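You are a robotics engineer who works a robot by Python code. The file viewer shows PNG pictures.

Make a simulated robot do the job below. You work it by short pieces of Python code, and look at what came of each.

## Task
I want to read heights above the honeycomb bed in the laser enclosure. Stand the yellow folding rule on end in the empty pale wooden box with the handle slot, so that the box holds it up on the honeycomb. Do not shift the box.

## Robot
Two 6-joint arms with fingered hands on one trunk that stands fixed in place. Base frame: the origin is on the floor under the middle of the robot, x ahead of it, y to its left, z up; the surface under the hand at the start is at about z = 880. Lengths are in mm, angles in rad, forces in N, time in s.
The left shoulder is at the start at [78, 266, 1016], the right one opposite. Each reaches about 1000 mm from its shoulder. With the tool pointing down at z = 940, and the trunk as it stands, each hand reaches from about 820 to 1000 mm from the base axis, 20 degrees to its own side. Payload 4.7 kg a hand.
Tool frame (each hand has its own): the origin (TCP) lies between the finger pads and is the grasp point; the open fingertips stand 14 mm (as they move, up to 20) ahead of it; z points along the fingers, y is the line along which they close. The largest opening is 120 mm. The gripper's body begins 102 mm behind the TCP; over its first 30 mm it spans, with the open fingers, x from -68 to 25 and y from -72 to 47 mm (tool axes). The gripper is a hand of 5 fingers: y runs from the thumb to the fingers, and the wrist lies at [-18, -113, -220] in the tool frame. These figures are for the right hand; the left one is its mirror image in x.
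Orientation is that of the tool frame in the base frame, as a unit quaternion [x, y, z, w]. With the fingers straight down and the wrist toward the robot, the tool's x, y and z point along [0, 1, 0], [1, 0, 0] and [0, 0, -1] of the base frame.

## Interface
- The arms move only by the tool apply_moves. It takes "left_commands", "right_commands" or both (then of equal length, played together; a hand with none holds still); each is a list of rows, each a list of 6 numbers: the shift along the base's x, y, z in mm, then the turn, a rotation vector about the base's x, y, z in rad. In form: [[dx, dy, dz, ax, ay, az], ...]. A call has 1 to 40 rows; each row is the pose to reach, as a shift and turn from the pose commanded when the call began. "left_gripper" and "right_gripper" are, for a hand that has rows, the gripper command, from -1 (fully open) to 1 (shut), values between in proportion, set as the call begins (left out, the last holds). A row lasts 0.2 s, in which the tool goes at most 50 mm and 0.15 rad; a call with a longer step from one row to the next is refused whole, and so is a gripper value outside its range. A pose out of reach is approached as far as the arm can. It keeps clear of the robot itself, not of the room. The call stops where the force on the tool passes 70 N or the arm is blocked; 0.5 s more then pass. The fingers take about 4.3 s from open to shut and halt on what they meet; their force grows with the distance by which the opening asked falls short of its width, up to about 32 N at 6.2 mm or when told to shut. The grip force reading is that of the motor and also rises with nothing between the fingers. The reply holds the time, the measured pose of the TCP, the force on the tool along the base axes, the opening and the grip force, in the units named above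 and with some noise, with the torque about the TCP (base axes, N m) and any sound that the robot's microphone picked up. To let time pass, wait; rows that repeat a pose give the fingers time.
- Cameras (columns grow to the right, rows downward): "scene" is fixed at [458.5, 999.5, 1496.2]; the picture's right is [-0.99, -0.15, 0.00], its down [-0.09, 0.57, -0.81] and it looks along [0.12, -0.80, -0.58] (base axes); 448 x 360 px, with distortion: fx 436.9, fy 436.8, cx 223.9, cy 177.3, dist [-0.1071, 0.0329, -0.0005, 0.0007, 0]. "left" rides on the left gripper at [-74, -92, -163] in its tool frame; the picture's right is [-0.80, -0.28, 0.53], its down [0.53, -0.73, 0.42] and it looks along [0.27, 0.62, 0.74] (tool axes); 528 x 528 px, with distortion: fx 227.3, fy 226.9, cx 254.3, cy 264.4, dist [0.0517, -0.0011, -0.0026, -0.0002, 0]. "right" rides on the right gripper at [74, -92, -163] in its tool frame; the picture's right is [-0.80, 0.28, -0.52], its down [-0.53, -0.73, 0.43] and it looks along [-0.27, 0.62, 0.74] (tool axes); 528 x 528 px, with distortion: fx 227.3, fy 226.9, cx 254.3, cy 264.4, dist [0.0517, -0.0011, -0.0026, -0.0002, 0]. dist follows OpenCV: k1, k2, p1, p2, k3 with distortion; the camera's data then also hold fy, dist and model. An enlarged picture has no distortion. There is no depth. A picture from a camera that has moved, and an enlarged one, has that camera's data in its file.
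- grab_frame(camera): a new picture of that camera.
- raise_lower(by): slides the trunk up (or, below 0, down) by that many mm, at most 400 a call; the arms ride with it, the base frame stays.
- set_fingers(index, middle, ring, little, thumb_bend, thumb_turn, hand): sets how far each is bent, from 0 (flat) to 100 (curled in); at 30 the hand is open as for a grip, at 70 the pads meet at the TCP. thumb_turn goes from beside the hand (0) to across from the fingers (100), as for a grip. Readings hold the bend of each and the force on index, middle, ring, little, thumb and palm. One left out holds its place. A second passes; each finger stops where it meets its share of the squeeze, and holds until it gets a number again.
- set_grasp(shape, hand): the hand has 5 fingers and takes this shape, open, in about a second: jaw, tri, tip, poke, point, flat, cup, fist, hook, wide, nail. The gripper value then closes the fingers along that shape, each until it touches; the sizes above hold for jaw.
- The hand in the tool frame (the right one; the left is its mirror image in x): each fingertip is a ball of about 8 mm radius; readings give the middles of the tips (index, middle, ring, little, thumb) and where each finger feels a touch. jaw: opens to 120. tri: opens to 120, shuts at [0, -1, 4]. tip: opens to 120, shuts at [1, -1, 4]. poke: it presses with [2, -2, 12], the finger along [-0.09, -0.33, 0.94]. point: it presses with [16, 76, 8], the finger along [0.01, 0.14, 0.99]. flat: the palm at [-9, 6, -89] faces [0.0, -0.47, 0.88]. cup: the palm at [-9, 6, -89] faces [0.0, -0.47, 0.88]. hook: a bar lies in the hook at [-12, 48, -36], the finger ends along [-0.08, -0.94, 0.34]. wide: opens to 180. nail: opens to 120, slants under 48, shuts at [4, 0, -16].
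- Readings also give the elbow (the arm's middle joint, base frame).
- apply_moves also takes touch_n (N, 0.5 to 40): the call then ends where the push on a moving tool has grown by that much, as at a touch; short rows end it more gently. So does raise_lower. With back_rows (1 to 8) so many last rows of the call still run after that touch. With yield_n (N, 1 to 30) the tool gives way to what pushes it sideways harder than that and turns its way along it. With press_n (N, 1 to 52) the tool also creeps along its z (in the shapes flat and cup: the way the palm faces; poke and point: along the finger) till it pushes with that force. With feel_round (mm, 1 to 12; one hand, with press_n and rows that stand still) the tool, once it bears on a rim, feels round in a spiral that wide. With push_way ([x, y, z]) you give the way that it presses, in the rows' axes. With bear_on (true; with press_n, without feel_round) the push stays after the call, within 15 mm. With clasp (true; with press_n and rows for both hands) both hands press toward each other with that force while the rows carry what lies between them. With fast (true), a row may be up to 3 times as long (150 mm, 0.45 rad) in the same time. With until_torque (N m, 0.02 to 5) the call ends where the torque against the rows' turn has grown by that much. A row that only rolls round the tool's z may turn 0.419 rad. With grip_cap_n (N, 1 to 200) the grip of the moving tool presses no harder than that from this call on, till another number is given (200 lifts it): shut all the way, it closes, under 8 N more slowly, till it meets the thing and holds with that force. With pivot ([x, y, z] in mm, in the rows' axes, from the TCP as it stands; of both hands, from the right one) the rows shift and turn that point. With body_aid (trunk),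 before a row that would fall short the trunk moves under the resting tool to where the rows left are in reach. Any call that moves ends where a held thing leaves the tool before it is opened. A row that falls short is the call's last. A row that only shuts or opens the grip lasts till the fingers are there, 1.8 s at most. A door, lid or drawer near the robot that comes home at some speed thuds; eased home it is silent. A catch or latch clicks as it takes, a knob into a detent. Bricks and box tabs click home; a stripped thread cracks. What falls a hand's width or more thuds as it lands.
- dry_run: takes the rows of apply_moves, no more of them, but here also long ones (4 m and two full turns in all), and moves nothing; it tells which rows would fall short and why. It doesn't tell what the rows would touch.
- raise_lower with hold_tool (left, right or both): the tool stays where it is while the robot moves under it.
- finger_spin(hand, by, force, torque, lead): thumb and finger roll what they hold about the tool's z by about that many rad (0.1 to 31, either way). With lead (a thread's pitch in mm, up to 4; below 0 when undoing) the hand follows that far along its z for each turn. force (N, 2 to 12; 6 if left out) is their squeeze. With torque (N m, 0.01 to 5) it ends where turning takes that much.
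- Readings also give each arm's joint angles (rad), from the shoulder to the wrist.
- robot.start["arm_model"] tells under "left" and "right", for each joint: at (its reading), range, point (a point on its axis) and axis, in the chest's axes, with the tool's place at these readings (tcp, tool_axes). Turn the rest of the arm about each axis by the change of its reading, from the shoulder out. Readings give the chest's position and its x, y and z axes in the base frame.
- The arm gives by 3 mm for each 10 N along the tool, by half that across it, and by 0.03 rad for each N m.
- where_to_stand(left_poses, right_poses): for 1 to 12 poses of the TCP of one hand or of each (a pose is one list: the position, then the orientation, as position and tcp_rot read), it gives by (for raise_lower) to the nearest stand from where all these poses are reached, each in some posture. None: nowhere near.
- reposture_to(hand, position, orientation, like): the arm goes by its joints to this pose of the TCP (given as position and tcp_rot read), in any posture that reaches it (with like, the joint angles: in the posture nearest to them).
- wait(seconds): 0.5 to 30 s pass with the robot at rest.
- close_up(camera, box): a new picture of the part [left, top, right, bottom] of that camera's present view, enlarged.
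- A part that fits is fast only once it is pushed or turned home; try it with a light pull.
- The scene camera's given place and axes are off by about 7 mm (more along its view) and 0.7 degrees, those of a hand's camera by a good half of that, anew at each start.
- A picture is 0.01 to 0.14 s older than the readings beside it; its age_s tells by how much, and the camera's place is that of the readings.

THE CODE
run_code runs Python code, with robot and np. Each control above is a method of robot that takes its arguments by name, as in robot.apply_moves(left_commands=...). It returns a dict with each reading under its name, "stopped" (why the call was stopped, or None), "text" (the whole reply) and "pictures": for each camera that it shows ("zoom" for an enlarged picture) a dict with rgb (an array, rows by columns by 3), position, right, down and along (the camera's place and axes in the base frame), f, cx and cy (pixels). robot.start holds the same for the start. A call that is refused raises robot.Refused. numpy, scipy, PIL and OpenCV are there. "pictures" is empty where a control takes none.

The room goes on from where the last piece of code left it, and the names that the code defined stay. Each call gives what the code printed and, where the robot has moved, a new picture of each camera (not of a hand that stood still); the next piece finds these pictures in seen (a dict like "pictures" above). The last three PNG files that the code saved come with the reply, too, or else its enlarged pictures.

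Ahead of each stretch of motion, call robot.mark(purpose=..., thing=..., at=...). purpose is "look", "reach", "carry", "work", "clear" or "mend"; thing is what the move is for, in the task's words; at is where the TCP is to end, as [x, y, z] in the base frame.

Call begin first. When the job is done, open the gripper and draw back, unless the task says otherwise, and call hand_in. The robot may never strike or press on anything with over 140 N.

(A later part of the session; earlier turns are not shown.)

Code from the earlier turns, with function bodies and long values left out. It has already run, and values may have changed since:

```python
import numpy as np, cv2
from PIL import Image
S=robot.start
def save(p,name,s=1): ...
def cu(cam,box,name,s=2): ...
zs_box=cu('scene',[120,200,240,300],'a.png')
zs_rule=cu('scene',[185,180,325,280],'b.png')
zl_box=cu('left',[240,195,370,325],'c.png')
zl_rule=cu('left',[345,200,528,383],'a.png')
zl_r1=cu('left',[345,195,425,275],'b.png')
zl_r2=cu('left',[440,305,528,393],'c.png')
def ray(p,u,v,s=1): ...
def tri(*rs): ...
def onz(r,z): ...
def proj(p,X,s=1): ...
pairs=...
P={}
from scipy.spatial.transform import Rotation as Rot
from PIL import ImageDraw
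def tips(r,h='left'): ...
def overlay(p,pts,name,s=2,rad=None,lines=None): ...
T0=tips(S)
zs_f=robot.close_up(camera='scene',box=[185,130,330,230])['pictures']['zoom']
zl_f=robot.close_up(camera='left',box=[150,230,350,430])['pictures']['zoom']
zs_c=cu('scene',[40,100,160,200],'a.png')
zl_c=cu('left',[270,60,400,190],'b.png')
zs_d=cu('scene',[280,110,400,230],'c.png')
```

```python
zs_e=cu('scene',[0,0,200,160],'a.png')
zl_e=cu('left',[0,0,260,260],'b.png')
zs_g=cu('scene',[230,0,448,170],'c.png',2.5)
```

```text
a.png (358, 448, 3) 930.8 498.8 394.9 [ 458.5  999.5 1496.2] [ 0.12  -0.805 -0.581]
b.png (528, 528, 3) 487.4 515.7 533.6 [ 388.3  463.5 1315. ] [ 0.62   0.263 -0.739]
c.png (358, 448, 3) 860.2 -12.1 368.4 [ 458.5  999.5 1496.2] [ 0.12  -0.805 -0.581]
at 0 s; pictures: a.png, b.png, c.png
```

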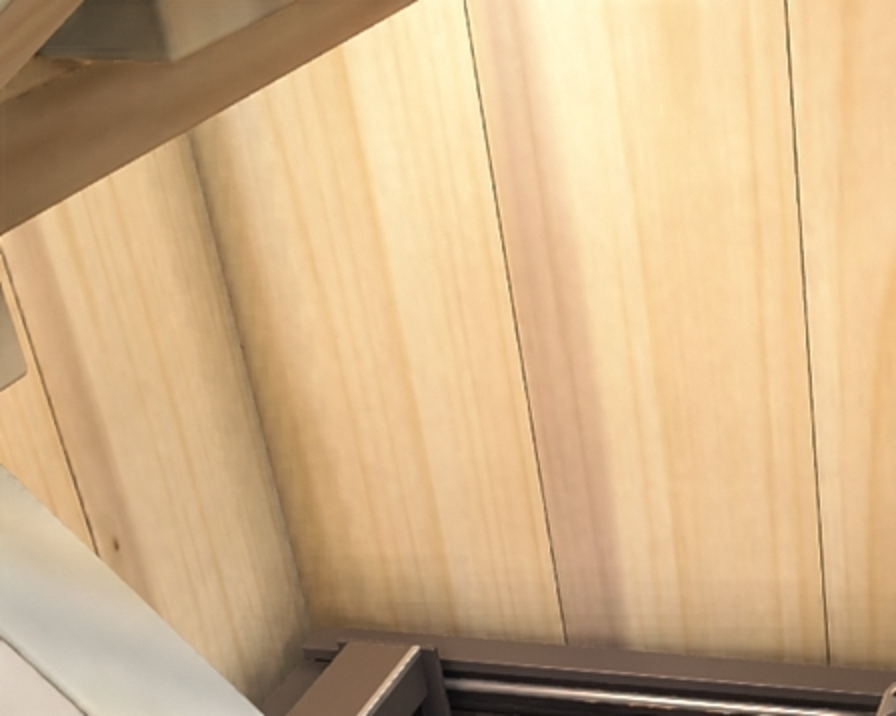

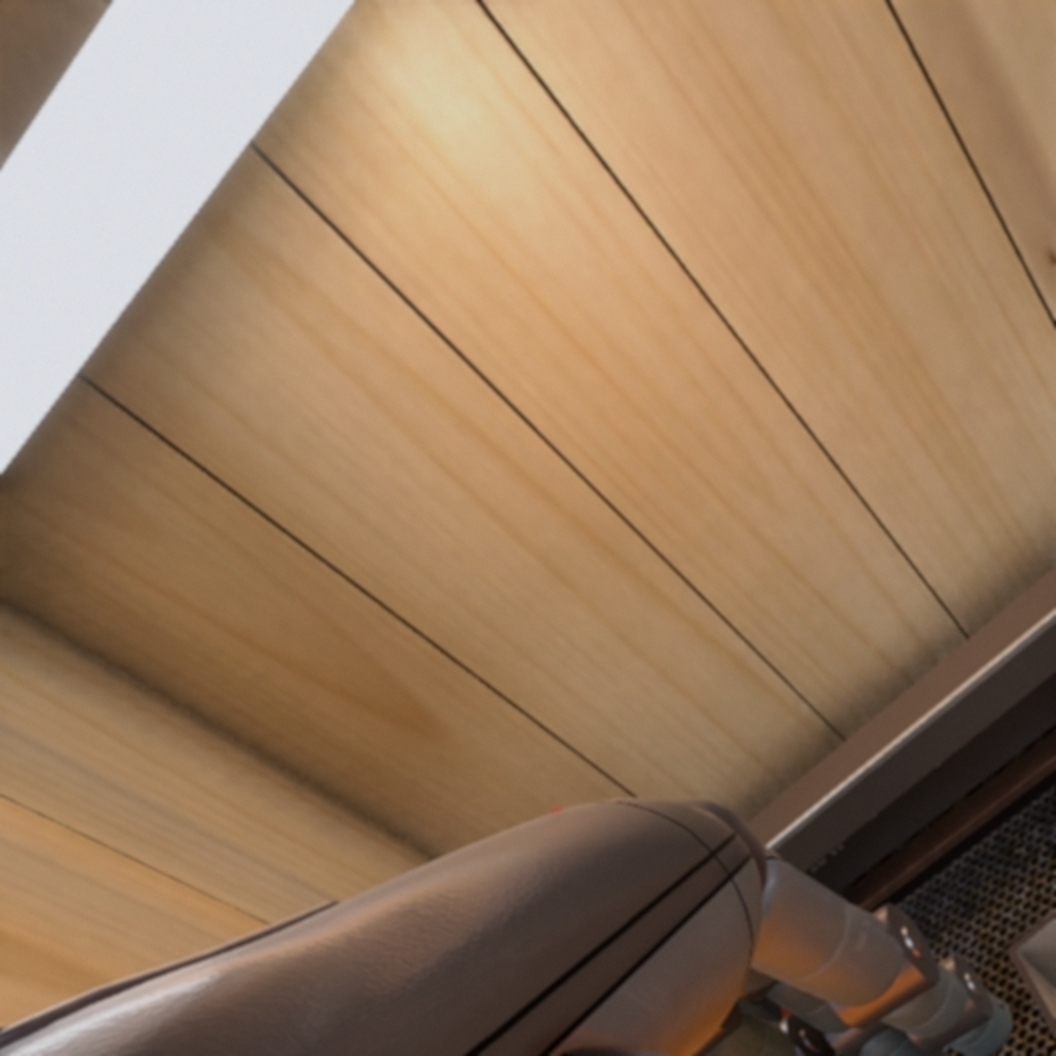

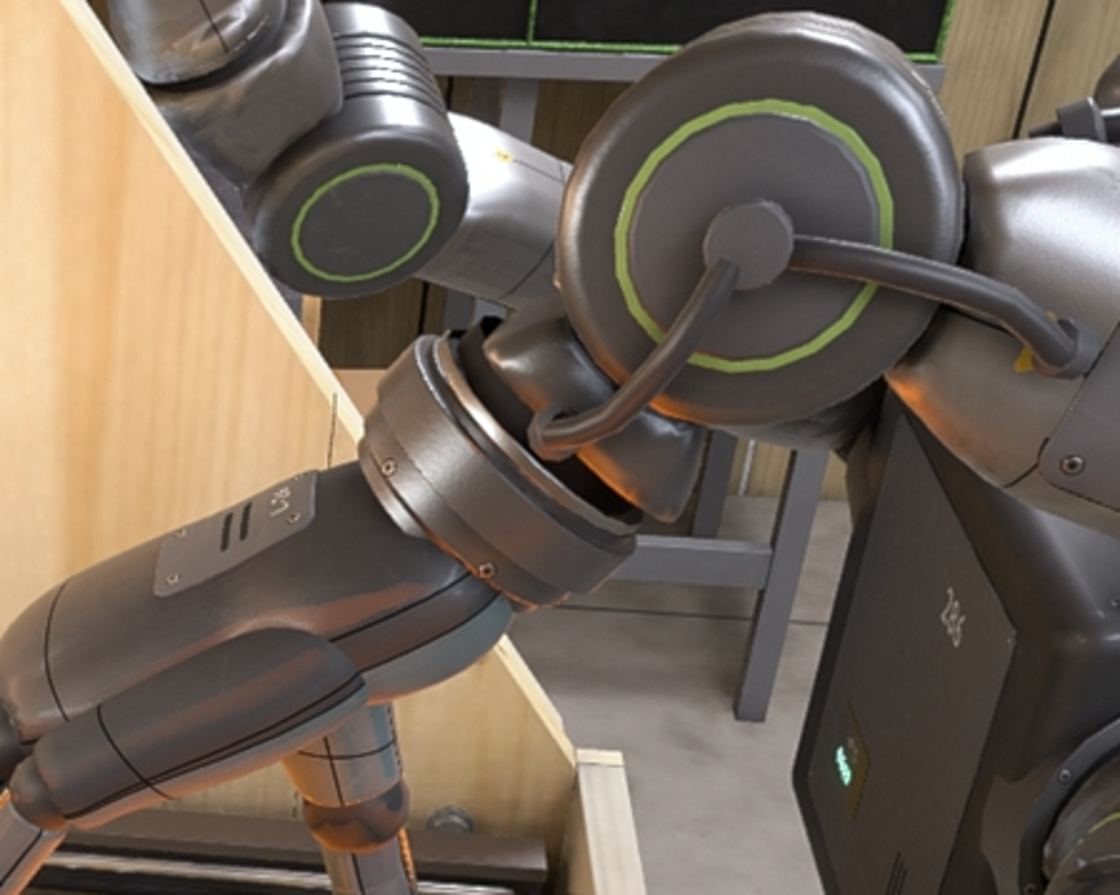

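```python
from scipy.optimize import least_squares
obs={
'bFR':[('s',zs_box,138,68,2),('l',zl_box,399,77,2)],
'bNR':[('s',zs_box,757,91,2),('l',zl_box,806,538,2)],
'bNL':[('s',zs_box,730,365,2),('l',zl_box,364,855,2)],
'bNLb':[('s',zs_box,735,672,2),('l',zl_box,565,997,2)],
'rivet':[('s',zs_rule,80,217,2),('l',zl_r1,427,362,2)],
'rFR':[('s',zs_rule,55,199,2),('l',zl_r1,445,277,2)],
'r100':[('s',zs_rule,397,273,2),('l',zl_rule,456,417,2)],
'r200':[('s',zs_rule,728,324,2),('l',zl_r2,460,480,2)],
'rNR':[('s',zs_rule,812,313,2),('l',zl_r2,802,703,2)],
'rNL':[('s',zs_rule,810,349,2),('l',zl_r2,606,768,2)],
'rNLb':[('s',zs_rule,795,435,2),('l',zl_r2,535,802,2)],
'screw':[('s',zs_c,356,477,2),('l',zl_c,439,505,2)],
'gantry':[('s',zs_c,409,320,2),('l',zl_c,537,289,2)],
'railend':[('s',zs_c,221,286,2),('l',zl_c,512,165,2)],
}
names=list(obs)
def corr(p,c):
    q=dict(p); R=Rot.from_rotvec(c[3:6]).as_matrix()
    q['position']=np.array(p['position'])+c[:3]
    for k in('right','down','along'): q[k]=R@np.array(p[k])
    return q
X0=np.array([tri(*[ray(p,u,v,s) for c,p,u,v,s in obs[n]])[0] for n in names])
known=[('s',zs_f,T0[4],982,583,2.5),('s',zs_f,T0[2],156,607,2.5),('l',zl_f,T0[0],487,133,2),('l',zl_f,T0[1],411,190,2),('l',zl_f,T0[2],322,228,2),('l',zl_f,T0[4],712,920,2)]
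def res(x):
    C={'s':x[:6],'l':x[6:12]}; X=dict(zip(names,x[12:].reshape(-1,3))); r=[]
    r+=list(x[:3]/5)+list(x[3:6]/0.008)+list(x[6:9]/2.5)+list(x[9:12]/0.005)
    for n in names:
        for c,p,u,v,s in obs[n]:
            o,d=ray(corr(p,C[c]),u,v,s); r+=list(np.cross(X[n]-o,d)/0.7)
    for c,p,K,u,v,s in known:
        o,d=ray(corr(p,C[c]),u,v,s); r+=list(np.cross(K-o,d)/1.2)
    r+=[(X['bFR'][2]-X['bNR'][2])/.5,(X['bNL'][2]-X['bNR'][2])/.5]+list((X['bNL']-X['bNLb'])[:2]/.5)
    r+=[(X[k][2]-X['r100'][2])/.5 for k in('rivet','rFR','r200','rNR','rNL')]
    r+=[(X['rNLb'][2]-X['bNLb'][2])/1.5]
    return np.array(r)
sol=least_squares(res,np.r_[np.zeros(12),X0.ravel()],x_scale='jac')
print(sol.cost,sol.x[:12]); CS=sol.x[:6]; CL=sol.x[6:12]
X=dict(zip(names,sol.x[12:].reshape(-1,3)))
for n in names: print(n,X[n])
print(np.linalg.norm(X['r100']-X['r200']))
zt=X['bNL'][2]
print('bFL',onz(ray(corr(zl_box,CL),74,343,2),zt))
zr=X['r100'][2]
t0=onz(ray(corr(zl_r1,CL),495,338,2),zr); t200=onz(ray(corr(zl_r2,CL),590,438,2),zr); print('ticks',t0,t200,np.linalg.norm(t0-t200))
print('rFL',onz(ray(corr(zl_r1,CL),326,343,2),zr))
L0=corr(S['pictures']['left'],CL); S0=corr(S['pictures']['scene'],CS)
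zb=X['bNLb'][2]
print('bed near-left',onz(ray(L0,441,947,2),zb),'bed near-right',onz(ray(corr(zs_d,CS),270,560,2),zb))
zrail=X['railend'][2]
print('right rail near end',onz(ray(corr(zs_d,CS),441,306,2),zrail),onz(ray(corr(zs_d,CS),444,343,2),zrail))
print('left rail',[onz(ray(L0,u,v,2),zrail) for u,v in[(297,690),(294,1040),(316,710),(320,1040)]])
```

```text
5.991681891025559 [-3.054  1.161  3.137 -0.006 -0.004  0.006 -1.524 -0.178  0.062  0.002  0.003 -0.002]
bFR [ 690.176  464.589 1035.402]
bNR [ 543.846  451.076 1035.47 ]
bNL [ 535.195  540.622 1035.457]
bNLb [535.123 540.479 936.862]
rivet [606.802 368.471 970.731]
rFR [616.049 360.478 970.601]
r100 [509.531 379.366 970.662]
r200 [413.048 387.738 970.664]
rNR [389.442 379.672 970.735]
rNL [390.146 394.646 970.615]
rNLb [390.361 394.375 936.738]
screw [ 844.88   323.299 1013.528]
gantry [ 836.25   290.887 1047.568]
railend [ 911.307  259.891 1034.371]
96.84538960216243
bFL [ 681.104  554.49  1035.457]
ticks [604.822 361.317 970.662] [412.087 377.578 970.662] 193.4200303749335
rFL [617.036 375.237 970.662]
bed near-left [389.506 774.079 936.862] bed near-right [387.584 279.634 936.862]
right rail near end [ 342.14   259.499 1034.371] [ 342.537  281.902 1034.371]
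left rail [array([ 600.486,  818.55 , 1034.371]), array([ 376.763,  812.599, 1034.371]), array([ 570.308,  794.016, 1034.371]), array([ 372.349,  790.568, 1034.371])]
at 0 s; pictures: none, as the robot has not moved
```

```python
def ony(r,y):
    o,d=r; return o+d*(y-o[1])/d[1]
def onx(r,x):
    o,d=r; return o+d*(x-o[0])/d[0]
# right wall plank line (vertical) seen in both
def vline(r1,r2):
    (o1,d1),(o2,d2)=r1,r2
    t=np.linalg.solve(np.array([d1[:2],-d2[:2]]).T,(o2-o1)[:2]); return o1+t[0]*d1,o2+t[1]*d2
print('plank',vline(ray(corr(zs_c,CS),600,170,2),ray(corr(zl_c,CL),820,170,2)))
print('plank2',vline(ray(S0,455,290,2.5),ray(L0,880,150,2)))
print('corner',vline(ray(corr(zs_c,CS),165,140,2),ray(corr(zl_c,CL),512,85,2)))
yw=252
for u,v in[(480,214),(537,219),(386,78)]: print('front/right',ony(ray(corr(zs_d,CS),u,v,2),yw))
for u,v in[(62,0),(355,440)]: print('right slope',ony(ray(corr(zs_g,CS),u,v,2.5),yw))
print('back-left corner',onx(ray(corr(zl_e,CL),200,720,2),922))
for yl in (822,):
  for u,v in[(0,268),(186,452),(643,898)]: print('left slope inner',ony(ray(S0,u,v,2.5),yl))
  for u,v in[(0,235),(418,0)]: print('lid lower edge',ony(ray(corr(zs_e,CS),u,v,2),yl))
for u,v in[(355,0),(0,475),(110,0),(0,168)]: print('light',[onx(ray(corr(zl_e,CL),u,v,2),x) for x in (700,800,920)])
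```

```text
plank (array([ 788.875,  250.562, 1078.541]), array([ 788.875,  250.562, 1056.793]))
plank2 (array([ 658.004,  248.714, 1103.338]), array([ 658.004,  248.714, 1089.035]))
corner (array([ 923.98 ,  249.955, 1077.548]), array([ 923.98 ,  249.955, 1043.914]))
front/right [ 333.899  252.    1066.235]
front/right [ 315.685  252.    1065.966]
front/right [ 370.477  252.    1113.339]
right slope [ 541.906  252.    1339.802]
right slope [ 432.064  252.    1193.582]
back-left corner [ 922.     825.103 1246.805]
left slope inner [ 600.154  822.    1403.875]
left slope inner [ 567.402  822.    1360.937]
left slope inner [ 460.009  822.    1214.216]
lid lower edge [ 591.74   822.    1433.377]
lid lower edge [ 539.62   822.    1458.686]
light [array([ 700.   ,  509.074, 1331.577]), array([ 800.   ,  523.68 , 1336.849]), array([ 920.   ,  541.208, 1343.176])]
light [array([ 700.   ,  644.454, 1331.199]), array([ 800.   ,  702.282, 1336.351]), array([ 920.   ,  771.675, 1342.533])]
light [array([ 700.   ,  544.57 , 1355.263]), array([ 800.   ,  570.51 , 1368.098]), array([ 920.   ,  601.637, 1383.5  ])]
light [array([ 700.   ,  585.236, 1354.955]), array([ 800.   ,  624.158, 1367.691]), array([ 920.   ,  670.865, 1382.974])]
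at 0 s; pictures: none, as the robot has not moved
```

```python
AM=S['arm_model']['left']
chestP=np.array(S['chest position']); chestR=np.array(S['chest axes']).T
q_at=np.array(AM['at']); JP=np.array(AM['point']); JA=np.array(AM['axis']); RNG=np.array(AM['range'])
act=[0,1,3,4,5,6]
def fk(q,dz=0):
    R=np.eye(3); t=np.zeros(3); pts=[]
    for i in range(7):
        pts.append(R@JP[i]+t)
        if i in act:
            Ri=Rot.from_rotvec(JA[i]/np.linalg.norm(JA[i])*(q[i]-q_at[i])).as_matrix()
            t=R@(JP[i]-Ri@JP[i])+t; R=R@Ri
    p=R@np.array(AM['tcp'])+t; Rt=R@np.array(AM['tool_axes']).T
    o=chestP+[0,0,dz]
    return chestR@p+o, chestR@Rt, np.array(pts)@chestR.T+o
def ik(p,R,q0,dz=0):
    def f(x):
        q=np.zeros(7);q[act]=x; a,b,_=fk(q,dz)
        return np.r_[a-p,200*Rot.from_matrix(b@R.T).as_rotvec()]
    s=least_squares(f,np.clip(np.array(q0)[act],RNG[act,0]+1e-3,RNG[act,1]-1e-3),bounds=(RNG[act,0],RNG[act,1]))
    q=np.zeros(7);q[act]=s.x; return q,np.linalg.norm(s.fun)
q0=np.array(S['left_joint angles']); print(fk(q0))
def boxd(p,lo,hi):
    d=np.maximum(np.maximum(np.array(lo)-p,p-np.array(hi)),0); return np.linalg.norm(d)
def sided(p,y0,y1):
    n=np.array([-1.33,1])/np.hypot(1.33,1); a=max(0,(p[0]-334)*n[0]+(p[2]-1066)*n[1],316-p[0]); b=max(0,y0-p[1],p[1]-y1); return np.hypot(a,b)
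def envd(p):
    return {'front':boxd(p,[316,232,0],[334,843,1066]),'frail':boxd(p,[342,260,0],[366,815,1025]),'R':sided(p,232,250),'L':sided(p,822,860),
     'rrail':boxd(p,[342,258,0],[912,285,1035]),'lrail':boxd(p,[342,790,0],[912,818,1035]),'roof':boxd(p,[600,232,1400],[940,843,1500]),
     'box':boxd(p,[535,451,0],[690,555,1036]),'gantry':boxd(p,[835,260,0],[922,815,1050])}
def bodies(q,dz=0):
    p,R,J=fk(q,dz); B=[]
    for t in np.linspace(0,1,7): B.append(('fore',J[4]*(1-t)+J[5]*t,50))
    for t in np.linspace(0,1,5): B.append(('upper',J[1]*(1-t)+J[3]*t,60))
    B+=[('elbow',J[3],70),('wrist',J[5],62),('flange',J[6],42),('cam',p+R@[-74,-92,-163],22)]
    for c,r in(([20,-30,-120],45),([20,20,-90],35),([50,20,-90],20),([55,-30,-115],20),([0,-60,-70],20),([52,45,-45],14)): B.append(('hand',p+R@c,r))
    return B
def clear(q,dz=0,n=3):
    L={}
    for nm,c,r in bodies(q,dz):
        for k,d in envd(c).items(): L[nm+'-'+k]=min(L.get(nm+'-'+k,1e9),d-r)
    return [(k,round(v)) for k,v in sorted(L.items(),key=lambda a:a[1])[:n]]
far=(X['rFR']+np.array([617.036,375.237,970.66]))/2; near=(X['rNR']+X['rNL'])/2
ax=(far-near); ax[2]=0; ax/=np.linalg.norm(ax); print(far,near,ax)
def grasp(s,al,h=16):
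    p=far-ax*s; p[2]=zb+h
    R0=np.stack([ax,np.cross([0,0,-1],ax),[0,0,-1.]],1)
    return p,R0@Rot.from_rotvec([0,np.radians(al),0]).as_matrix()
for s,al in[(160,0),(160,10),(160,15),(175,0),(175,8),(190,0),(190,5)]:
    p,R=grasp(s,al); q,e=ik(p,R,q0); print(s,al,p,R[:,2],q,round(e,1),fk(q)[2][3],clear(q))
```

```text
(array([ 475.27 ,  534.949, 1154.883]), array([[-0.001,  1.   ,  0.003],
       [ 1.   ,  0.001,  0.001],
       [ 0.001,  0.003, -1.   ]]), array([[  69.942,  191.79 , 1013.815],
       [  78.26 ,  266.794, 1015.366],
       [  62.351,  370.509, 1088.928],
       [  55.074,  608.74 , 1272.073],
       [ 153.832,  607.921, 1318.746],
       [ 361.041,  552.571, 1374.827],
       [ 394.326,  552.633, 1331.037]]))
[616.543 367.857 970.631] [389.794 387.159 970.675] [ 0.996 -0.085  0.   ]
160 0 [457.119 381.428 952.862] [ 0.  0. -1.] [ 0.745  1.192  0.     1.945  2.132 -1.839 -0.632] 0.0 [290.768 634.645 950.224] [('fore-frail', -49), ('elbow-front', -45), ('upper-front', -35)]
160 10 [457.119 381.428 952.862] [ 0.173 -0.015 -0.985] [ 0.647  1.343  0.     2.042  2.124 -1.611 -0.791] 0.0 [238.898 663.262 981.939] [('fore-front', -50), ('fore-frail', -19), ('elbow-front', 7)]
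160 15 [457.119 381.428 952.862] [ 0.258 -0.022 -0.966] [ 0.576  1.439  0.     2.089  2.134 -1.466 -0.883] 0.0 [ 206.677  675.724 1005.675] [('fore-front', -35), ('cam-front', 9), ('fore-frail', 13)]
175 0 [442.173 382.7   952.862] [ 0.  0. -1.] [ 0.71   1.246  0.     1.984  2.169 -1.791 -0.642] 0.0 [272.089 646.123 960.452] [('fore-frail', -45), ('fore-front', -34), ('elbow-front', -26)]
175 8 [442.173 382.7   952.862] [ 0.139 -0.012 -0.99 ] [ 0.626  1.378  0.     2.059  2.166 -1.6   -0.781] 0.0 [227.713 668.121 990.735] [('fore-front', -43), ('fore-frail', -7), ('elbow-front', 18)]
190 0 [427.227 383.973 952.862] [ 0.  0. -1.] [ 0.672  1.306  0.     2.022  2.206 -1.737 -0.661] 0.0 [251.595 657.212 973.299] [('fore-front', -50), ('fore-frail', -31), ('elbow-front', -6)]
190 5 [427.227 383.973 952.862] [ 0.087 -0.007 -0.996] [ 0.616  1.395  0.     2.067  2.207 -1.614 -0.756] 0.0 [222.274 670.298 995.277] [('fore-front', -40), ('fore-frail', -1), ('cam-front', 23)]
at 0 s; pictures: none, as the robot has not moved
```

```python
for dz in(100,150,200,250,300,350,400):
  for s,al in[(160,10),(175,0),(175,8)]:
    p,R=grasp(s,al); q,e=ik(p,R,[.6,1.3,0,2,2.1,-1.6,-.7],dz); print(dz,s,al,q,round(e,1),fk(q,dz)[2][3],clear(q,dz))
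print()
def place(foot,s,al,psi,lean=np.zeros(3)):
    # psi: heading of rule's "down at rest" direction (from face to back) ; rule axis down
    zz=np.array([np.cos(np.radians(psi)),np.sin(np.radians(psi)),0]); xx=np.array([0,0,-1.])
    R0=Rot.from_rotvec(lean).as_matrix()@np.stack([xx,np.cross(zz,xx),zz],1)
    return np.array(foot)-R0[:,0]*s,R0@Rot.from_rotvec([0,np.radians(al),0]).as_matrix()
for dz in(200,300,400):
  for psi in(0,-20,-40,-60,-85):
   for ln in (0,12):
    lv=np.radians(ln)*np.array([-np.sin(np.radians(psi)),np.cos(np.radians(psi)),0])
    p,R=place([620,500,941],175,8,psi,lv)
    best=min([ik(p,R,qq,dz) for qq in([.6,1.3,0,1.5,2.1,-.5,-.7],[.6,.8,0,1.5,1,-.5,1.],[.6,.8,0,1.5,2.5,-.5,0])],key=lambda a:round(a[1]))
    q,e=best; print(dz,psi,ln,q,round(e,1),fk(q,dz)[2][3],fk(q,dz)[2][5],clear(q,dz))
```

```text
0), ('fore-frail', -8), ('elbow-front', 22)]
150 175 8 [ 0.318  1.218  0.     2.136  1.901 -1.512 -0.927] 0.0 [ 188.846  660.802 1039.579] [('fore-front', -20), ('cam-front', 21), ('fore-frail', 28)]
200 160 10 [ 0.265  1.1    0.     2.107  1.766 -1.532 -1.001] 0.0 [ 185.109  641.957 1038.942] [('fore-front', -23), ('cam-front', 24), ('fore-frail', 25)]
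200 175 0 [ 0.328  1.033  0.     2.047  1.809 -1.717 -0.891] 0.0 [ 210.104  625.438 1022.244] [('fore-front', -41), ('fore-frail', 2), ('hand-rrail', 34)]
200 175 8 [ 0.245  1.124  0.     2.125  1.794 -1.53  -0.981] 0.0 [ 177.324  647.218 1045.787] [('fore-front', -16), ('cam-front', 21), ('fore-frail', 32)]
250 160 10 [ 0.202  1.004  0.     2.078  1.662 -1.553 -1.073] 0.0 [ 171.551  623.316 1047.326] [('fore-front', -18), ('cam-front', 24), ('fore-frail', 31)]
250 175 0 [ 0.262  0.948  0.     2.018  1.703 -1.732 -0.969] 0.0 [ 195.349  607.876 1034.591] [('fore-front', -30), ('fore-frail', 14), ('hand-rrail', 34)]
250 175 8 [ 0.183  1.023  0.     2.097  1.687 -1.557 -1.05 ] 0.0 [ 164.233  628.362 1052.64 ] [('fore-front', -11), ('cam-front', 21), ('hand-rrail', 35)]
300 160 10 [ 0.149  0.907  0.     2.032  1.562 -1.573 -1.161] 0.0 [ 157.29   600.79  1059.089] [('fore-front', -9), ('cam-front', 24), ('hand-rrail', 34)]
300 175 0 [ 0.207  0.862  0.     1.972  1.596 -1.746 -1.061] 0.0 [ 180.528  586.889 1049.94 ] [('fore-front', -22), ('fore-frail', 24), ('hand-rrail', 34)]
300 175 8 [ 0.131  0.923  0.     2.05   1.583 -1.582 -1.136] 0.0 [ 150.188  605.426 1063.031] [('fore-front', -3), ('cam-front', 21), ('hand-rrail', 35)]
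350 160 10 [ 0.105  0.814  0.     1.968  1.467 -1.585 -1.262] 0.0 [ 143.558  575.915 1075.857] [('fore-front', 3), ('cam-front', 24), ('hand-rrail', 34)]
350 175 0 [ 0.162  0.778  0.     1.91   1.491 -1.753 -1.165] 0.0 [ 166.649  563.823 1069.667] [('fore-front', -11), ('hand-rrail', 34), ('fore-frail', 36)]
350 175 8 [ 0.088  0.827  0.     1.987  1.484 -1.599 -1.237] 0.0 [ 136.508  580.011 1078.671] [('fore-front', 6), ('cam-front', 21), ('hand-rrail', 35)]
400 160 10 [ 0.072  0.728  0.     1.888  1.379 -1.585 -1.373] 0.0 [ 131.767  550.258 1098.225] [('fore-front', 13), ('cam-front', 24), ('hand-rrail', 34)]
400 175 0 [ 0.127  0.7    0.     1.83   1.392 -1.747 -1.277] 0.0 [ 154.917  540.034 1094.34 ] [('fore-front', 3), ('hand-rrail', 34), ('cam-front', 43)]
400 175 8 [ 0.055  0.738  0.     1.907  1.393 -1.603 -1.347] 0.0 [ 124.68   553.765 1100.158] [('fore-front', 16), ('cam-front', 21), ('hand-rrail', 35)]

200 0 0 [ 0.26   0.726  0.     2.371  2.84   1.563 -0.849] 0.0 [207.038 543.979 915.522] [ 399.335  386.543 1128.987] [('fore-front', -50), ('fore-frail', -33), ('hand-box', 21)]
200 0 12 [ 0.414  0.735  0.     2.274 -0.154 -1.73   2.124] 0.0 [264.49  539.428 942.591] [ 443.192  386.574 1170.691] [('fore-frail', -49), ('fore-front', -43), ('elbow-front', -18)]
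200 -20 0 [ 0.056  1.117  0.     2.315  0.01  -1.102  2.607] 0.0 [ 120.043  650.316 1028.819] [ 373.814  468.913 1128.924] [('fore-front', -17), ('wrist-front', 12), ('hand-box', 21)]
200 -20 12 [ 0.254  1.046  0.     2.262  0.239 -1.317  2.283] 0.0 [ 185.759  631.222 1018.048] [ 415.061  453.891 1170.695] [('fore-front', -28), ('fore-frail', 20), ('hand-box', 29)]
200 -40 0 [-0.108  1.385  0.     2.126  0.05  -0.48   2.821] 0.0 [  78.466  687.556 1132.912] [ 378.03   554.993 1128.932] [('fore-front', 12), ('wrist-front', 15), ('hand-box', 23)]
200 -40 12 [ 0.103  1.296  0.     2.134  0.539 -0.753  2.222] 0.0 [ 128.535  676.834 1102.499] [ 411.65   526.763 1170.693] [('fore-front', 25), ('hand-box', 29), ('wrist-front', 68)]
200 -60 0 [-0.064  1.397  0.     1.857  2.308 -0.168  0.557] 0.0 [  88.387  688.259 1138.24 ] [ 411.401  634.361 1128.932] [('fore-front', 14), ('hand-box', 23), ('wrist-front', 38)]
200 -60 12 [ 0.079  1.366  0.     1.923  1.403 -0.418  1.358] 0.0 [ 120.389  684.368 1130.223] [ 433.354  596.375 1170.685] [('hand-box', 29), ('fore-front', 36), ('fore-frail', 81)]
200 -85 0 [ 0.235  1.221  0.     1.445  2.493 -0.926  0.231] 0.0 [ 166.808  663.814 1081.882] [ 487.728  709.926 1128.946] [('fore-front', -19), ('hand-box', 21), ('fore-frail', 27)]
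200 -85 12 [ 0.266  1.25   0.     1.59   2.21  -0.881  0.403] 0.0 [ 172.487  667.091 1096.379] [ 491.554  666.199 1170.709] [('fore-front', 7), ('hand-box', 29), ('fore-frail', 52)]
300 0 0 [ 0.091  0.542  0.     2.248  2.661  1.27  -0.817] 0.0 [141.86  486.081 952.552] [ 399.335  386.542 1128.987] [('fore-front', -50), ('fore-frail', -6), ('hand-box', 21)]
300 0 12 [ 0.238  0.575  0.     2.189  2.823  1.475 -1.007] 0.0 [203.739 493.495 974.463] [ 443.239  386.548 1170.763] [('fore-front', -50), ('fore-frail', -18), ('hand-box', 29)]
300 -20 0 [-0.045  0.856  0.     2.199 -0.17  -0.9    2.489] 0.0 [  84.955  590.131 1033.034] [ 373.814  468.91  1128.92 ] [('fore-front', -13), ('wrist-front', 12), ('hand-box', 21)]
300 -20 12 [ 0.114  0.835  0.     2.179  0.052 -1.133  2.189] 0.0 [ 146.675  581.86  1033.144] [ 415.061  453.888 1170.692] [('fore-front', -12), ('hand-box', 29), ('fore-frail', 36)]
300 -40 0 [-0.12   1.08   0.     2.024  0.098 -0.381  2.469] 0.0 [  63.324  644.253 1111.027] [ 378.028  554.984 1128.92 ] [('fore-front', 6), ('wrist-front', 15), ('hand-box', 23)]
300 -40 12 [ 0.026  1.048  0.     2.059  0.435 -0.677  2.034] 0.0 [ 110.978  636.783 1101.279] [ 411.649  526.756 1170.689] [('fore-front', 25), ('hand-box', 29), ('wrist-front', 68)]
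300 -60 0 [-0.058  1.141  0.     1.761  2.195 -0.276  0.419] 0.0 [  84.546  655.857 1134.708] [ 411.401  634.358 1128.938] [('fore-front', 11), ('hand-box', 23), ('wrist-front', 38)]
300 -60 12 [ 0.034  1.136  0.     1.854  1.393 -0.438  1.115] 0.0 [ 112.84   654.074 1135.059] [ 433.351  596.365 1170.688] [('hand-box', 29), ('fore-front', 36), ('fore-frail', 80)]
300 -85 0 [ 0.203  1.063  0.     1.341  2.425 -0.991  0.086] 0.0 [ 168.615  636.44  1119.062] [ 487.728  709.926 1128.952] [('fore-front', -1), ('hand-box', 21), ('fore-frail', 42)]
300 -85 12 [ 0.205  1.092  0.     1.519  2.149 -0.904  0.251] 0.0 [ 167.4    642.202 1129.75 ] [ 491.553  666.196 1170.715] [('fore-front', 23), ('hand-box', 29), ('fore-frail', 69)]
400 0 0 [-0.019  0.399  0.     2.059  2.479  0.986 -0.699] 0.0 [  93.983  433.212 1019.849] [ 399.337  386.539 1128.983] [('fore-front', -27), ('hand-box', 21), ('fore-frail', 21)]
400 0 12 [ 0.112  0.437  0.     2.034  2.675  1.199 -0.944] 0.0 [ 151.972  445.85  1033.005] [ 443.24   386.546 1170.761] [('fore-front', -19), ('fore-frail', 26), ('hand-box', 29)]
400 -20 0 [-0.109  0.651  0.     2.016  2.798  0.648 -0.677] 0.0 [  56.157  526.202 1073.129] [ 373.84   468.851 1128.983] [('fore-front', -4), ('wrist-front', 13), ('hand-box', 21)]
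400 -20 12 [ 0.018  0.648  0.     2.027 -0.097 -0.893  2.125] 0.0 [ 110.168  524.849 1074.088] [ 415.062  453.885 1170.691] [('fore-front', 10), ('hand-box', 29), ('fore-frail', 58)]
400 -40 0 [-0.13   0.846  0.     1.852  0.224 -0.214  2.107] 0.0 [  52.004  587.162 1129.817] [ 378.027  554.971 1128.911] [('fore-front', 9), ('wrist-front', 15), ('hand-box', 23)]
400 -40 12 [-0.026  0.831  0.     1.914  0.413 -0.531  1.806] 0.0 [  92.087  582.932 1125.396] [ 411.648  526.746 1170.685] [('hand-box', 29), ('fore-front', 33), ('wrist-front', 68)]
400 -60 0 [-0.045  0.931  0.     1.593  2.283 -0.399  0.106] 0.0 [  85.968  610.072 1157.822] [ 411.401  634.356 1128.951] [('fore-front', 15), ('hand-box', 23), ('wrist-front', 38)]
400 -60 12 [ 0.01   0.929  0.     1.715  1.523 -0.448  0.745] 0.0 [ 106.215  609.254 1158.67 ] [ 433.349  596.352 1170.697] [('hand-box', 29), ('fore-front', 44), ('wrist-front', 82)]
400 -85 0 [ 0.216  0.912  0.     1.15   2.367 -1.096 -0.09 ] 0.0 [ 181.413  600.255 1167.349] [ 487.729  709.926 1128.96 ] [('hand-box', 21), ('fore-front', 22), ('wrist-L', 50)]
400 -85 12 [ 0.185  0.933  0.     1.373  2.106 -0.961  0.06 ] 0.0 [ 169.386  606.721 1171.361] [ 491.554  666.193 1170.723] [('hand-box', 29), ('fore-front', 44), ('fore-frail', 87)]
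at 0 s; pictures: none, as the robot has not moved
```

```python
print('lid edge',[ony(ray(corr(zs_e,CS),u,v,2),840) for u,v in[(0,90),(80,0)]])
AR=S['arm_model']['right']
def fkR(q,dz=0):
    R=np.eye(3); t=np.zeros(3); pts=[]; jp=np.array(AR['point']); ja=np.array(AR['axis'])
    for i in range(7):
        pts.append(R@jp[i]+t)
        if i in act:
            Ri=Rot.from_rotvec(ja[i]/np.linalg.norm(ja[i])*(q[i]-AR['at'][i])).as_matrix()
            t=R@(jp[i]-Ri@jp[i])+t; R=R@Ri
    o=chestP+[0,0,dz]
    return chestR@(R@np.array(AR['tcp'])+t)+o, chestR@R@np.array(AR['tool_axes']).T, np.array(pts)@chestR.T+o
qr=np.array(AR['at']); pr,Rr,_=fkR(qr); pl,Rl,_=fk(q0); ql=q0
for dz in(0,50,100,200,300,400):
    def f(x):
        q=np.zeros(7);q[act]=x; a,b,_=fkR(q,dz); return np.r_[a-pr,200*Rot.from_matrix(b@Rr.T).as_rotvec()]
    qr[act]=least_squares(f,qr[act]).x; ql,e=ik(pl,Rl,ql,dz)
    print(dz,qr,fkR(qr,dz)[2][3],'|',ql,fk(ql,dz)[2][3],clear(ql,dz,2))
bu=X['bFR']-X['bNR']; bu[2]=0; bu/=np.linalg.norm(bu); bv=np.cross([0,0,1],bu); print(bu,np.degrees(np.arctan2(bu[1],bu[0])))
for s,al in[(170,8),(175,8),(180,8),(175,10),(170,12)]:
  p,R=grasp(s,al,24); q,e=ik(p,R,[.1,.8,0,2,1.4,-1.6,-1.3],400); print('G',s,al,q,round(e,1),clear(q,400))
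  foot=X['bFR']-bu*24+bv*28; foot[2]=942
  p,R=place(foot,s,al,-84.7,np.radians(6)*bv); q,e=ik(p,R,[.2,.9,0,1.2,2.3,-1.1,0],400); print('  P',p,q,round(e,1),fk(q,400)[2][[3,5]].ravel(),clear(q,400,4))
pg,Rg=grasp(175,8,24); pp,Rp=place(foot,175,8,-84.7,np.radians(6)*bv)
print(robot.where_to_stand(left_poses=[list(pg)+list(Rot.from_matrix(Rg).as_quat()),list(pp)+list(Rot.from_matrix(Rp).as_quat())])['text'])
```

```text
lid edge [array([ 573.372,  840.   , 1453.713]), array([ 562.918,  840.   , 1461.816])]
0 [ 2.039 -0.008  0.     0.707  0.185 -2.007  0.571] [ 438.096  -70.214 1209.653] | [ 0.384  2.211  0.     1.745  2.107 -1.199  0.272] [  55.074  608.74  1272.073] [('hand-roof', 152), ('hand-box', 154)]
50 [ 1.89  -0.056  0.     0.928  0.121 -2.086  0.581] [ 460.888  -69.421 1197.155] | [ 0.59   1.923  0.     1.864  1.827 -1.427  0.448] [  97.136  662.791 1228.118] [('hand-roof', 150), ('hand-box', 154)]
100 [ 1.761 -0.107  0.     1.084  0.047 -2.124  0.57 ] [ 470.601  -65.743 1190.602] | [ 0.474  1.922  0.     1.925  1.788 -1.353  0.482] [  99.054  663.783 1274.927] [('hand-roof', 139), ('flange-roof', 154)]
200 [ 1.525 -0.217  0.     1.296 -0.129 -2.121  0.503] [ 464.351  -53.882 1186.575] | [ 0.212  1.922  0.     2.048  1.651 -1.144  0.578] [ 101.841  666.216 1367.096] [('hand-roof', 130), ('wrist-roof', 138)]
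300 [ 1.296 -0.33   0.     1.417 -0.309 -2.03   0.412] [ 432.245  -39.829 1195.485] | [-0.096  1.921  0.     2.146  1.398 -0.855  0.738] [ 102.214  669.218 1457.422] [('hand-roof', 138), ('hand-box', 147)]
400 [ 1.073 -0.429  0.     1.462 -0.453 -1.864  0.338] [ 384.753  -27.84  1222.868] | [-0.246  1.695  0.     2.186  1.069 -0.791  0.809] [  77.87   692.434 1461.903] [('hand-roof', 152), ('hand-box', 154)]
[0.996 0.092 0.   ] 5.2761372489677365
G 170 8 [ 0.071  0.745  0.     1.909  1.402 -1.61  -1.332] 0.0 [('fore-front', 21), ('cam-front', 31), ('hand-rrail', 35)]
  P [ 681.397  491.898 1111.069] [ 0.399  0.846  0.     0.959  2.188 -1.17   0.031] 0.0 [ 250.215  574.14  1171.73   549.996  701.31  1135.823] [('hand-box', 23), ('fore-front', 29), ('elbow-front', 55), ('wrist-L', 59)]
G 175 8 [ 0.059  0.752  0.     1.921  1.407 -1.603 -1.329] 0.0 [('fore-front', 22), ('cam-front', 28), ('hand-rrail', 35)]
  P [ 681.917  491.946 1116.041] [ 0.399  0.851  0.     0.97   2.188 -1.166  0.042] 0.0 [ 249.715  575.707 1173.367  550.516  701.358 1140.795] [('hand-box', 27), ('fore-front', 32), ('elbow-front', 56), ('wrist-L', 59)]
G 180 8 [ 0.047  0.758  0.     1.932  1.411 -1.596 -1.327] 0.0 [('fore-front', 24), ('cam-front', 26), ('hand-rrail', 35)]
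  P [ 682.438  491.994 1121.014] [ 0.399  0.857  0.     0.981  2.188 -1.162  0.054] 0.0 [ 249.274  577.257 1175.044  551.036  701.406 1145.767] [('hand-box', 31), ('fore-front', 35), ('elbow-front', 58), ('wrist-L', 59)]
G 175 10 [ 0.04   0.761  0.     1.938  1.406 -1.565 -1.348] 0.0 [('cam-front', 23), ('fore-front', 24), ('hand-rrail', 35)]
  P [ 681.917  491.946 1116.041] [ 0.398  0.859  0.     0.989  2.157 -1.16   0.052] 0.0 [ 248.898  577.979 1175.712  551.371  700.848 1148.446] [('hand-box', 28), ('fore-front', 36), ('elbow-front', 59), ('wrist-L', 59)]
G 170 12 [ 0.033  0.763  0.     1.942  1.401 -1.534 -1.37 ] 0.0 [('cam-front', 20), ('fore-front', 25), ('hand-rrail', 35)]
  P [ 681.397  491.898 1111.069] [ 0.398  0.862  0.     0.998  2.125 -1.158  0.052] 0.0 [ 248.475  578.637 1176.271  551.727  700.023 1151.099] [('hand-box', 25), ('fore-front', 37), ('elbow-front', 59), ('wrist-L', 60)]
by: 100.0
at 0 s; pictures: scene
```

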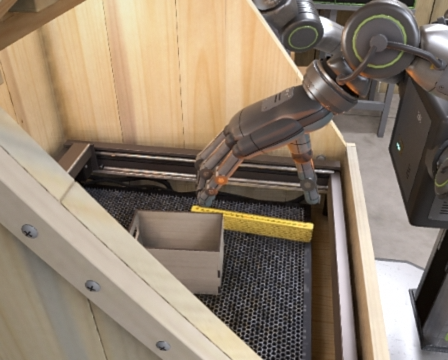

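```python
R0p=S['pictures']['right']
for n,u,v,z in[('wall foot',375,443,880),('lap hinge L',305,785,895),('lap hinge R',560,888,895),('cab foot',600,995,880)]: print(n,onz(ray(R0p,u,v,2),z))
cf=onz(ray(R0p,600,995,2),880); print('cab top',ony(ray(R0p,742,722,2),cf[1]),ony(ray(R0p,757,1040,2),cf[1]))
print('shelf',[onx(ray(R0p,u,v,2),800) for u,v in[(785,0),(1055,335)]])
def envd2(p,_e=envd):
    d=_e(p); n=np.array([-np.sin(np.radians(37)),-np.cos(np.radians(37))])
    d['lid']=np.hypot(max(0,(p[0]-600)*n[0]+(p[2]-1415)*n[1]),max(0,200-p[0])); return d
envd=envd2
a6=chestR@np.array(AR['axis'][5])
for ang in(0.15,0.2,0.25):
  qr=np.array(AR['at']); Rt=Rot.from_rotvec(a6*ang).as_matrix()@Rr; out=[]
  for dz in(0,50,100,150,200,300,400):
    def f(x):
        q=np.zeros(7);q[act]=x; a,b,_=fkR(q,dz); return np.r_[a-pr,200*Rot.from_matrix(b@Rt.T).as_rotvec()]
    qr[act]=least_squares(f,qr[act]).x; out.append((round(qr[5],2),fkR(qr,dz)[2][3].round().tolist()))
  print(ang,out,pr+Rt@[74,-92,-163])
def rows_to(p0,R0,p1,R1,n):
    rv=Rot.from_matrix(R1@R0.T).as_rotvec(); t=np.arange(1,n+1)/n; t=t*t*(3-2*t)
    return [list((p1-p0)*a)+list(rv*a) for a in t]
def sim(p0,R0,rows,q,dz,ev=2):
    for i,r in enumerate(rows):
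        p=p0+r[:3];R=Rot.from_rotvec(r[3:]).as_matrix()@R0; q,e=ik(p,R,q,dz)
        if i%ev==ev-1 or i==len(rows)-1: print(i,p.round(),q.round(2),round(e,1),clear(q,dz))
    return q
pc=np.array([478.,538,1152.7]); Rc=Rot.from_quat([.7071068,.7071068,0,0]).as_matrix()
pg,Rg=grasp(175,8,24)
p1=pg+[10,0,0]; p1[2]=1130
rows=rows_to(pc,Rc,p1,Rg,18); q1=sim(pc,Rc,rows,q0,0,3)
for dz in(100,200,300,400):
    q1,e=ik(p1,Rg,q1,dz); print(dz,q1,round(e,1),clear(q1,dz))
sim(p1,Rg,rows_to(p1,Rg,pg,Rg,8),q1,400)
rr=rows_to(pr,Rr,pr,Rot.from_rotvec(a6*.22).as_matrix()@Rr,18)
print(robot.dry_run(left_commands=rows,right_commands=rr)['text'])
```

```text
wall foot [1039.211  229.568  880.   ]
lap hinge L [647.605  98.984 895.   ]
lap hinge R [ 651.501 -195.344  895.   ]
cab foot [ 585.679 -277.273  880.   ]
cab top [ 844.836 -277.273 1059.305] [ 603.702 -277.273 1055.004]
shelf [array([ 800.   ,  168.384, 1398.199]), array([ 800.   ,   36.894, 1399.454])]
0.15 [(np.float64(-2.03), [461.0, -80.0, 1164.0]), (np.float64(-2.07), [473.0, -76.0, 1157.0]), (np.float64(-2.09), [476.0, -70.0, 1153.0]), (np.float64(-2.09), [470.0, -62.0, 1151.0]), (np.float64(-2.06), [458.0, -53.0, 1152.0]), (np.float64(-1.94), [415.0, -36.0, 1163.0]), (np.float64(-1.74), [357.0, -21.0, 1195.0])] [ 580.485  167.945 1389.725]
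0.2 [(np.float64(-2.03), [467.0, -83.0, 1150.0]), (np.float64(-2.06), [476.0, -78.0, 1145.0]), (np.float64(-2.08), [476.0, -71.0, 1142.0]), (np.float64(-2.07), [469.0, -62.0, 1140.0]), (np.float64(-2.03), [455.0, -53.0, 1140.0]), (np.float64(-1.9), [408.0, -34.0, 1152.0]), (np.float64(-1.69), [348.0, -19.0, 1186.0])] [ 573.171  162.732 1385.903]
0.25 [(np.float64(-2.02), [471.0, -85.0, 1138.0]), (np.float64(-2.05), [478.0, -79.0, 1133.0]), (np.float64(-2.06), [477.0, -72.0, 1130.0]), (np.float64(-2.04), [468.0, -62.0, 1128.0]), (np.float64(-2.0), [451.0, -53.0, 1129.0]), (np.float64(-1.86), [401.0, -32.0, 1142.0]), (np.float64(-1.64), [338.0, -16.0, 1178.0])] [ 566.113  157.489 1381.665]
2 [ 476.  526. 1151.] [ 0.38  2.2   0.    1.74  2.17 -1.18  0.14] 0.0 [('wrist-lid', 116), ('fore-lid', 128), ('hand-box', 148)]
5 [ 471.  498. 1147.] [ 0.36  2.2   0.    1.75  2.35 -1.14 -0.19] 0.0 [('wrist-lid', 118), ('fore-lid', 130), ('hand-box', 145)]
8 [ 465.  460. 1141.] [ 0.24  2.29  0.    1.73  2.69 -1.12 -0.72] 0.0 [('wrist-lid', 112), ('fore-lid', 124), ('hand-box', 141)]
11 [ 459.  423. 1136.] [ 0.21  2.32  0.    1.78  2.86 -1.15 -1.13] 16.5 [('wrist-lid', 119), ('hand-R', 128), ('fore-lid', 131)]
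14 [ 454.  394. 1132.] [ 0.28  2.26  0.    1.87  2.86 -1.16 -1.33] 41.7 [('hand-R', 103), ('hand-front', 121), ('wrist-lid', 136)]
17 [ 452.  383. 1130.] [ 0.3   2.24  0.    1.9   2.86 -1.17 -1.41] 51.9 [('hand-R', 90), ('hand-front', 115), ('hand-frail', 141)]
100 [ 0.093  2.251  0.     2.006  2.862 -1.025 -1.546] 31.6 [('hand-R', 82), ('wrist-lid', 114), ('fore-lid', 126)]
200 [-0.142  2.259  0.     2.11   2.862 -0.808 -1.711] 27.2 [('hand-R', 80), ('wrist-lid', 105), ('fore-lid', 117)]
300 [-0.377  2.25   0.     2.207  2.862 -0.544 -1.894] 41.9 [('hand-R', 85), ('elbow-lid', 92), ('fore-lid', 95)]
400 [-0.585  2.207  0.     2.28   2.862 -0.306 -2.085] 78.3 [('elbow-lid', 28), ('upper-lid', 38), ('fore-lid', 56)]
1 [ 451.  383. 1104.] [-0.63  2.19  0.    2.29  2.86 -0.26 -2.13] 90.5 [('elbow-lid', 35), ('upper-lid', 45), ('fore-lid', 68)]
3 [ 447.  383. 1045.] [-0.73  2.14  0.    2.31  2.86 -0.19 -2.24] 121.9 [('elbow-lid', 57), ('upper-lid', 67), ('fore-lid', 96)]
5 [444. 383. 987.] [-0.8   2.08  0.    2.3   2.86 -0.16 -2.34] 158.1 [('hand-front', 80), ('elbow-lid', 85), ('upper-lid', 95)]
7 [442. 383. 961.] [-0.83  2.05  0.    2.3   2.86 -0.15 -2.38] 175.9 [('hand-front', 70), ('elbow-lid', 101), ('hand-frail', 106)]
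left hand would fall short: row 11, 12, 13, 14, 15, 16, 17, 18 (row 11: joint 4 at its end (1 is at the shoulder); short by 6.0 mm and 0.052 rad; another posture of the arm reaches the last pose; with body_aid the robot looks for a place from which the rows are in reach)
left fingertips at the last pose, as now bent (base frame): [[440.0, 314.0, 1125.0], [459.0, 313.0, 1127.0], [478.0, 310.0, 1135.0], [493.0, 311.0, 1159.0], [458.0, 450.0, 1127.0]]
right fingertips at the last pose, as now bent (base frame): [[766.0, 123.0, 1244.0], [768.0, 103.0, 1241.0], [769.0, 83.0, 1244.0], [765.0, 62.0, 1264.0], [632.0, 107.0, 1218.0]]
at 0 s; pictures: scene
```

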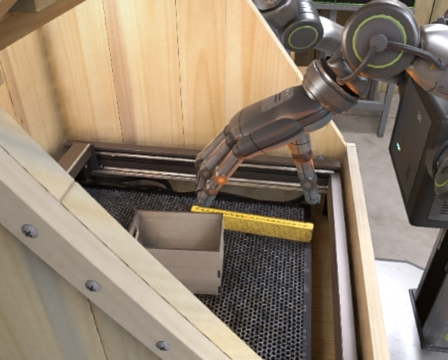

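```python
def ikR(p,R,q,dz):
    q=q.copy()
    def f(x):
        qq=np.zeros(7);qq[act]=x; a,b,_=fkR(qq,dz); return np.r_[a-p,200*Rot.from_matrix(b@R.T).as_rotvec()]
    s=least_squares(f,q[act]); q[act]=s.x; return q,np.linalg.norm(s.fun)
for d in([-60,0,0,0,0,0],[-120,0,0,0,0,0],[-180,0,0,0,0,0],[0,-80,0,0,0,0],[0,0,0,0.2,0,0],[0,0,0,-0.2,0,0],[0,0,0,0,-.2,0],[0,0,0,0,-.3,0],[-60,-30,0,0,-.2,0],[-100,-30,0,0,-.2,0],[-80,-30,20,0,-.3,0]):
    qr=np.array(AR['at']); out=[]
    for dz in(0,50,100,150,200,250,300,400):
        qr,e=ikR(pr+d[:3],Rot.from_rotvec(d[3:]).as_matrix()@Rr,qr,dz); out.append(np.r_[qr[5],fkR(qr,dz)[2][3],e])
    out=np.array(out); print(d,out[:,0].round(2),out[:,1:4].min(0).round(),out[:,1:4].max(0).round(),out[:,4].max().round(1))
zr_a=cu('right',[300,0,528,228],'a.png')
```

```text
[-60, 0, 0, 0, 0, 0] [-2.24 -2.29 -2.31 -2.31 -2.28 -2.23 -2.15 -1.92] [ 332.  -65. 1161.] [ 466.    9. 1201.] 0.0
[-120, 0, 0, 0, 0, 0] [-2.43 -2.47 -2.48 -2.47 -2.42 -2.33 -2.21 -1.89] [ 261.  -54. 1145.] [ 456.   58. 1199.] 0.0
[-180, 0, 0, 0, 0, 0] [-2.59 -2.63 -2.63 -2.6  -2.52 -2.39 -2.2  -1.62] [ 145.  -40. 1134.] [ 446.  126. 1255.] 0.0
[0, -80, 0, 0, 0, 0] [-2.17 -2.22 -2.24 -2.24 -2.23 -2.19 -2.13 -1.96] [ 399. -121. 1165.] [ 495.  -74. 1198.] 0.0
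[0, 0, 0, 0.2, 0, 0] [-2.02 -2.08 -2.1  -2.11 -2.09 -2.06 -2.   -1.84] [ 387.  -97. 1165.] [ 485.  -50. 1203.] 0.0
[0, 0, 0, -0.2, 0, 0] [-1.91 -2.06 -2.12 -2.13 -2.12 -2.09 -2.03 -1.86] [ 380.  -44. 1204.] [ 457.   -8. 1248.] 0.0
[0, 0, 0, 0, -0.2, 0] [-2.04 -2.08 -2.09 -2.07 -2.03 -1.96 -1.88 -1.65] [ 334.  -66. 1141.] [ 467.    0. 1192.] 0.0
[0, 0, 0, 0, -0.3, 0] [-2.03 -2.05 -2.04 -2.01 -1.95 -1.87 -1.77 -1.51] [ 304.  -60. 1118.] [ 466.   15. 1180.] 0.0
[-60, -30, 0, 0, -0.2, 0] [-2.28 -2.3  -2.29 -2.26 -2.19 -2.1  -1.98 -1.67] [ 273.  -72. 1116.] [ 470.   34. 1177.] 0.0
[-100, -30, 0, 0, -0.2, 0] [-2.39 -2.41 -2.39 -2.35 -2.26 -2.14 -1.98 -1.59] [ 214.  -62. 1108.] [ 464.   75. 1193.] 0.0
[-80, -30, 20, 0, -0.3, 0] [-2.3  -2.31 -2.3  -2.25 -2.17 -2.05 -1.89 -1.51] [ 220.  -63. 1112.] [ 464.   72. 1192.] 0.0
a.png (528, 528, 3) 560.7 -105.9 610.6 [ 609.   186.1 1396.5] [ 0.62  -0.267 -0.738]
at 0 s; pictures: a.png
```

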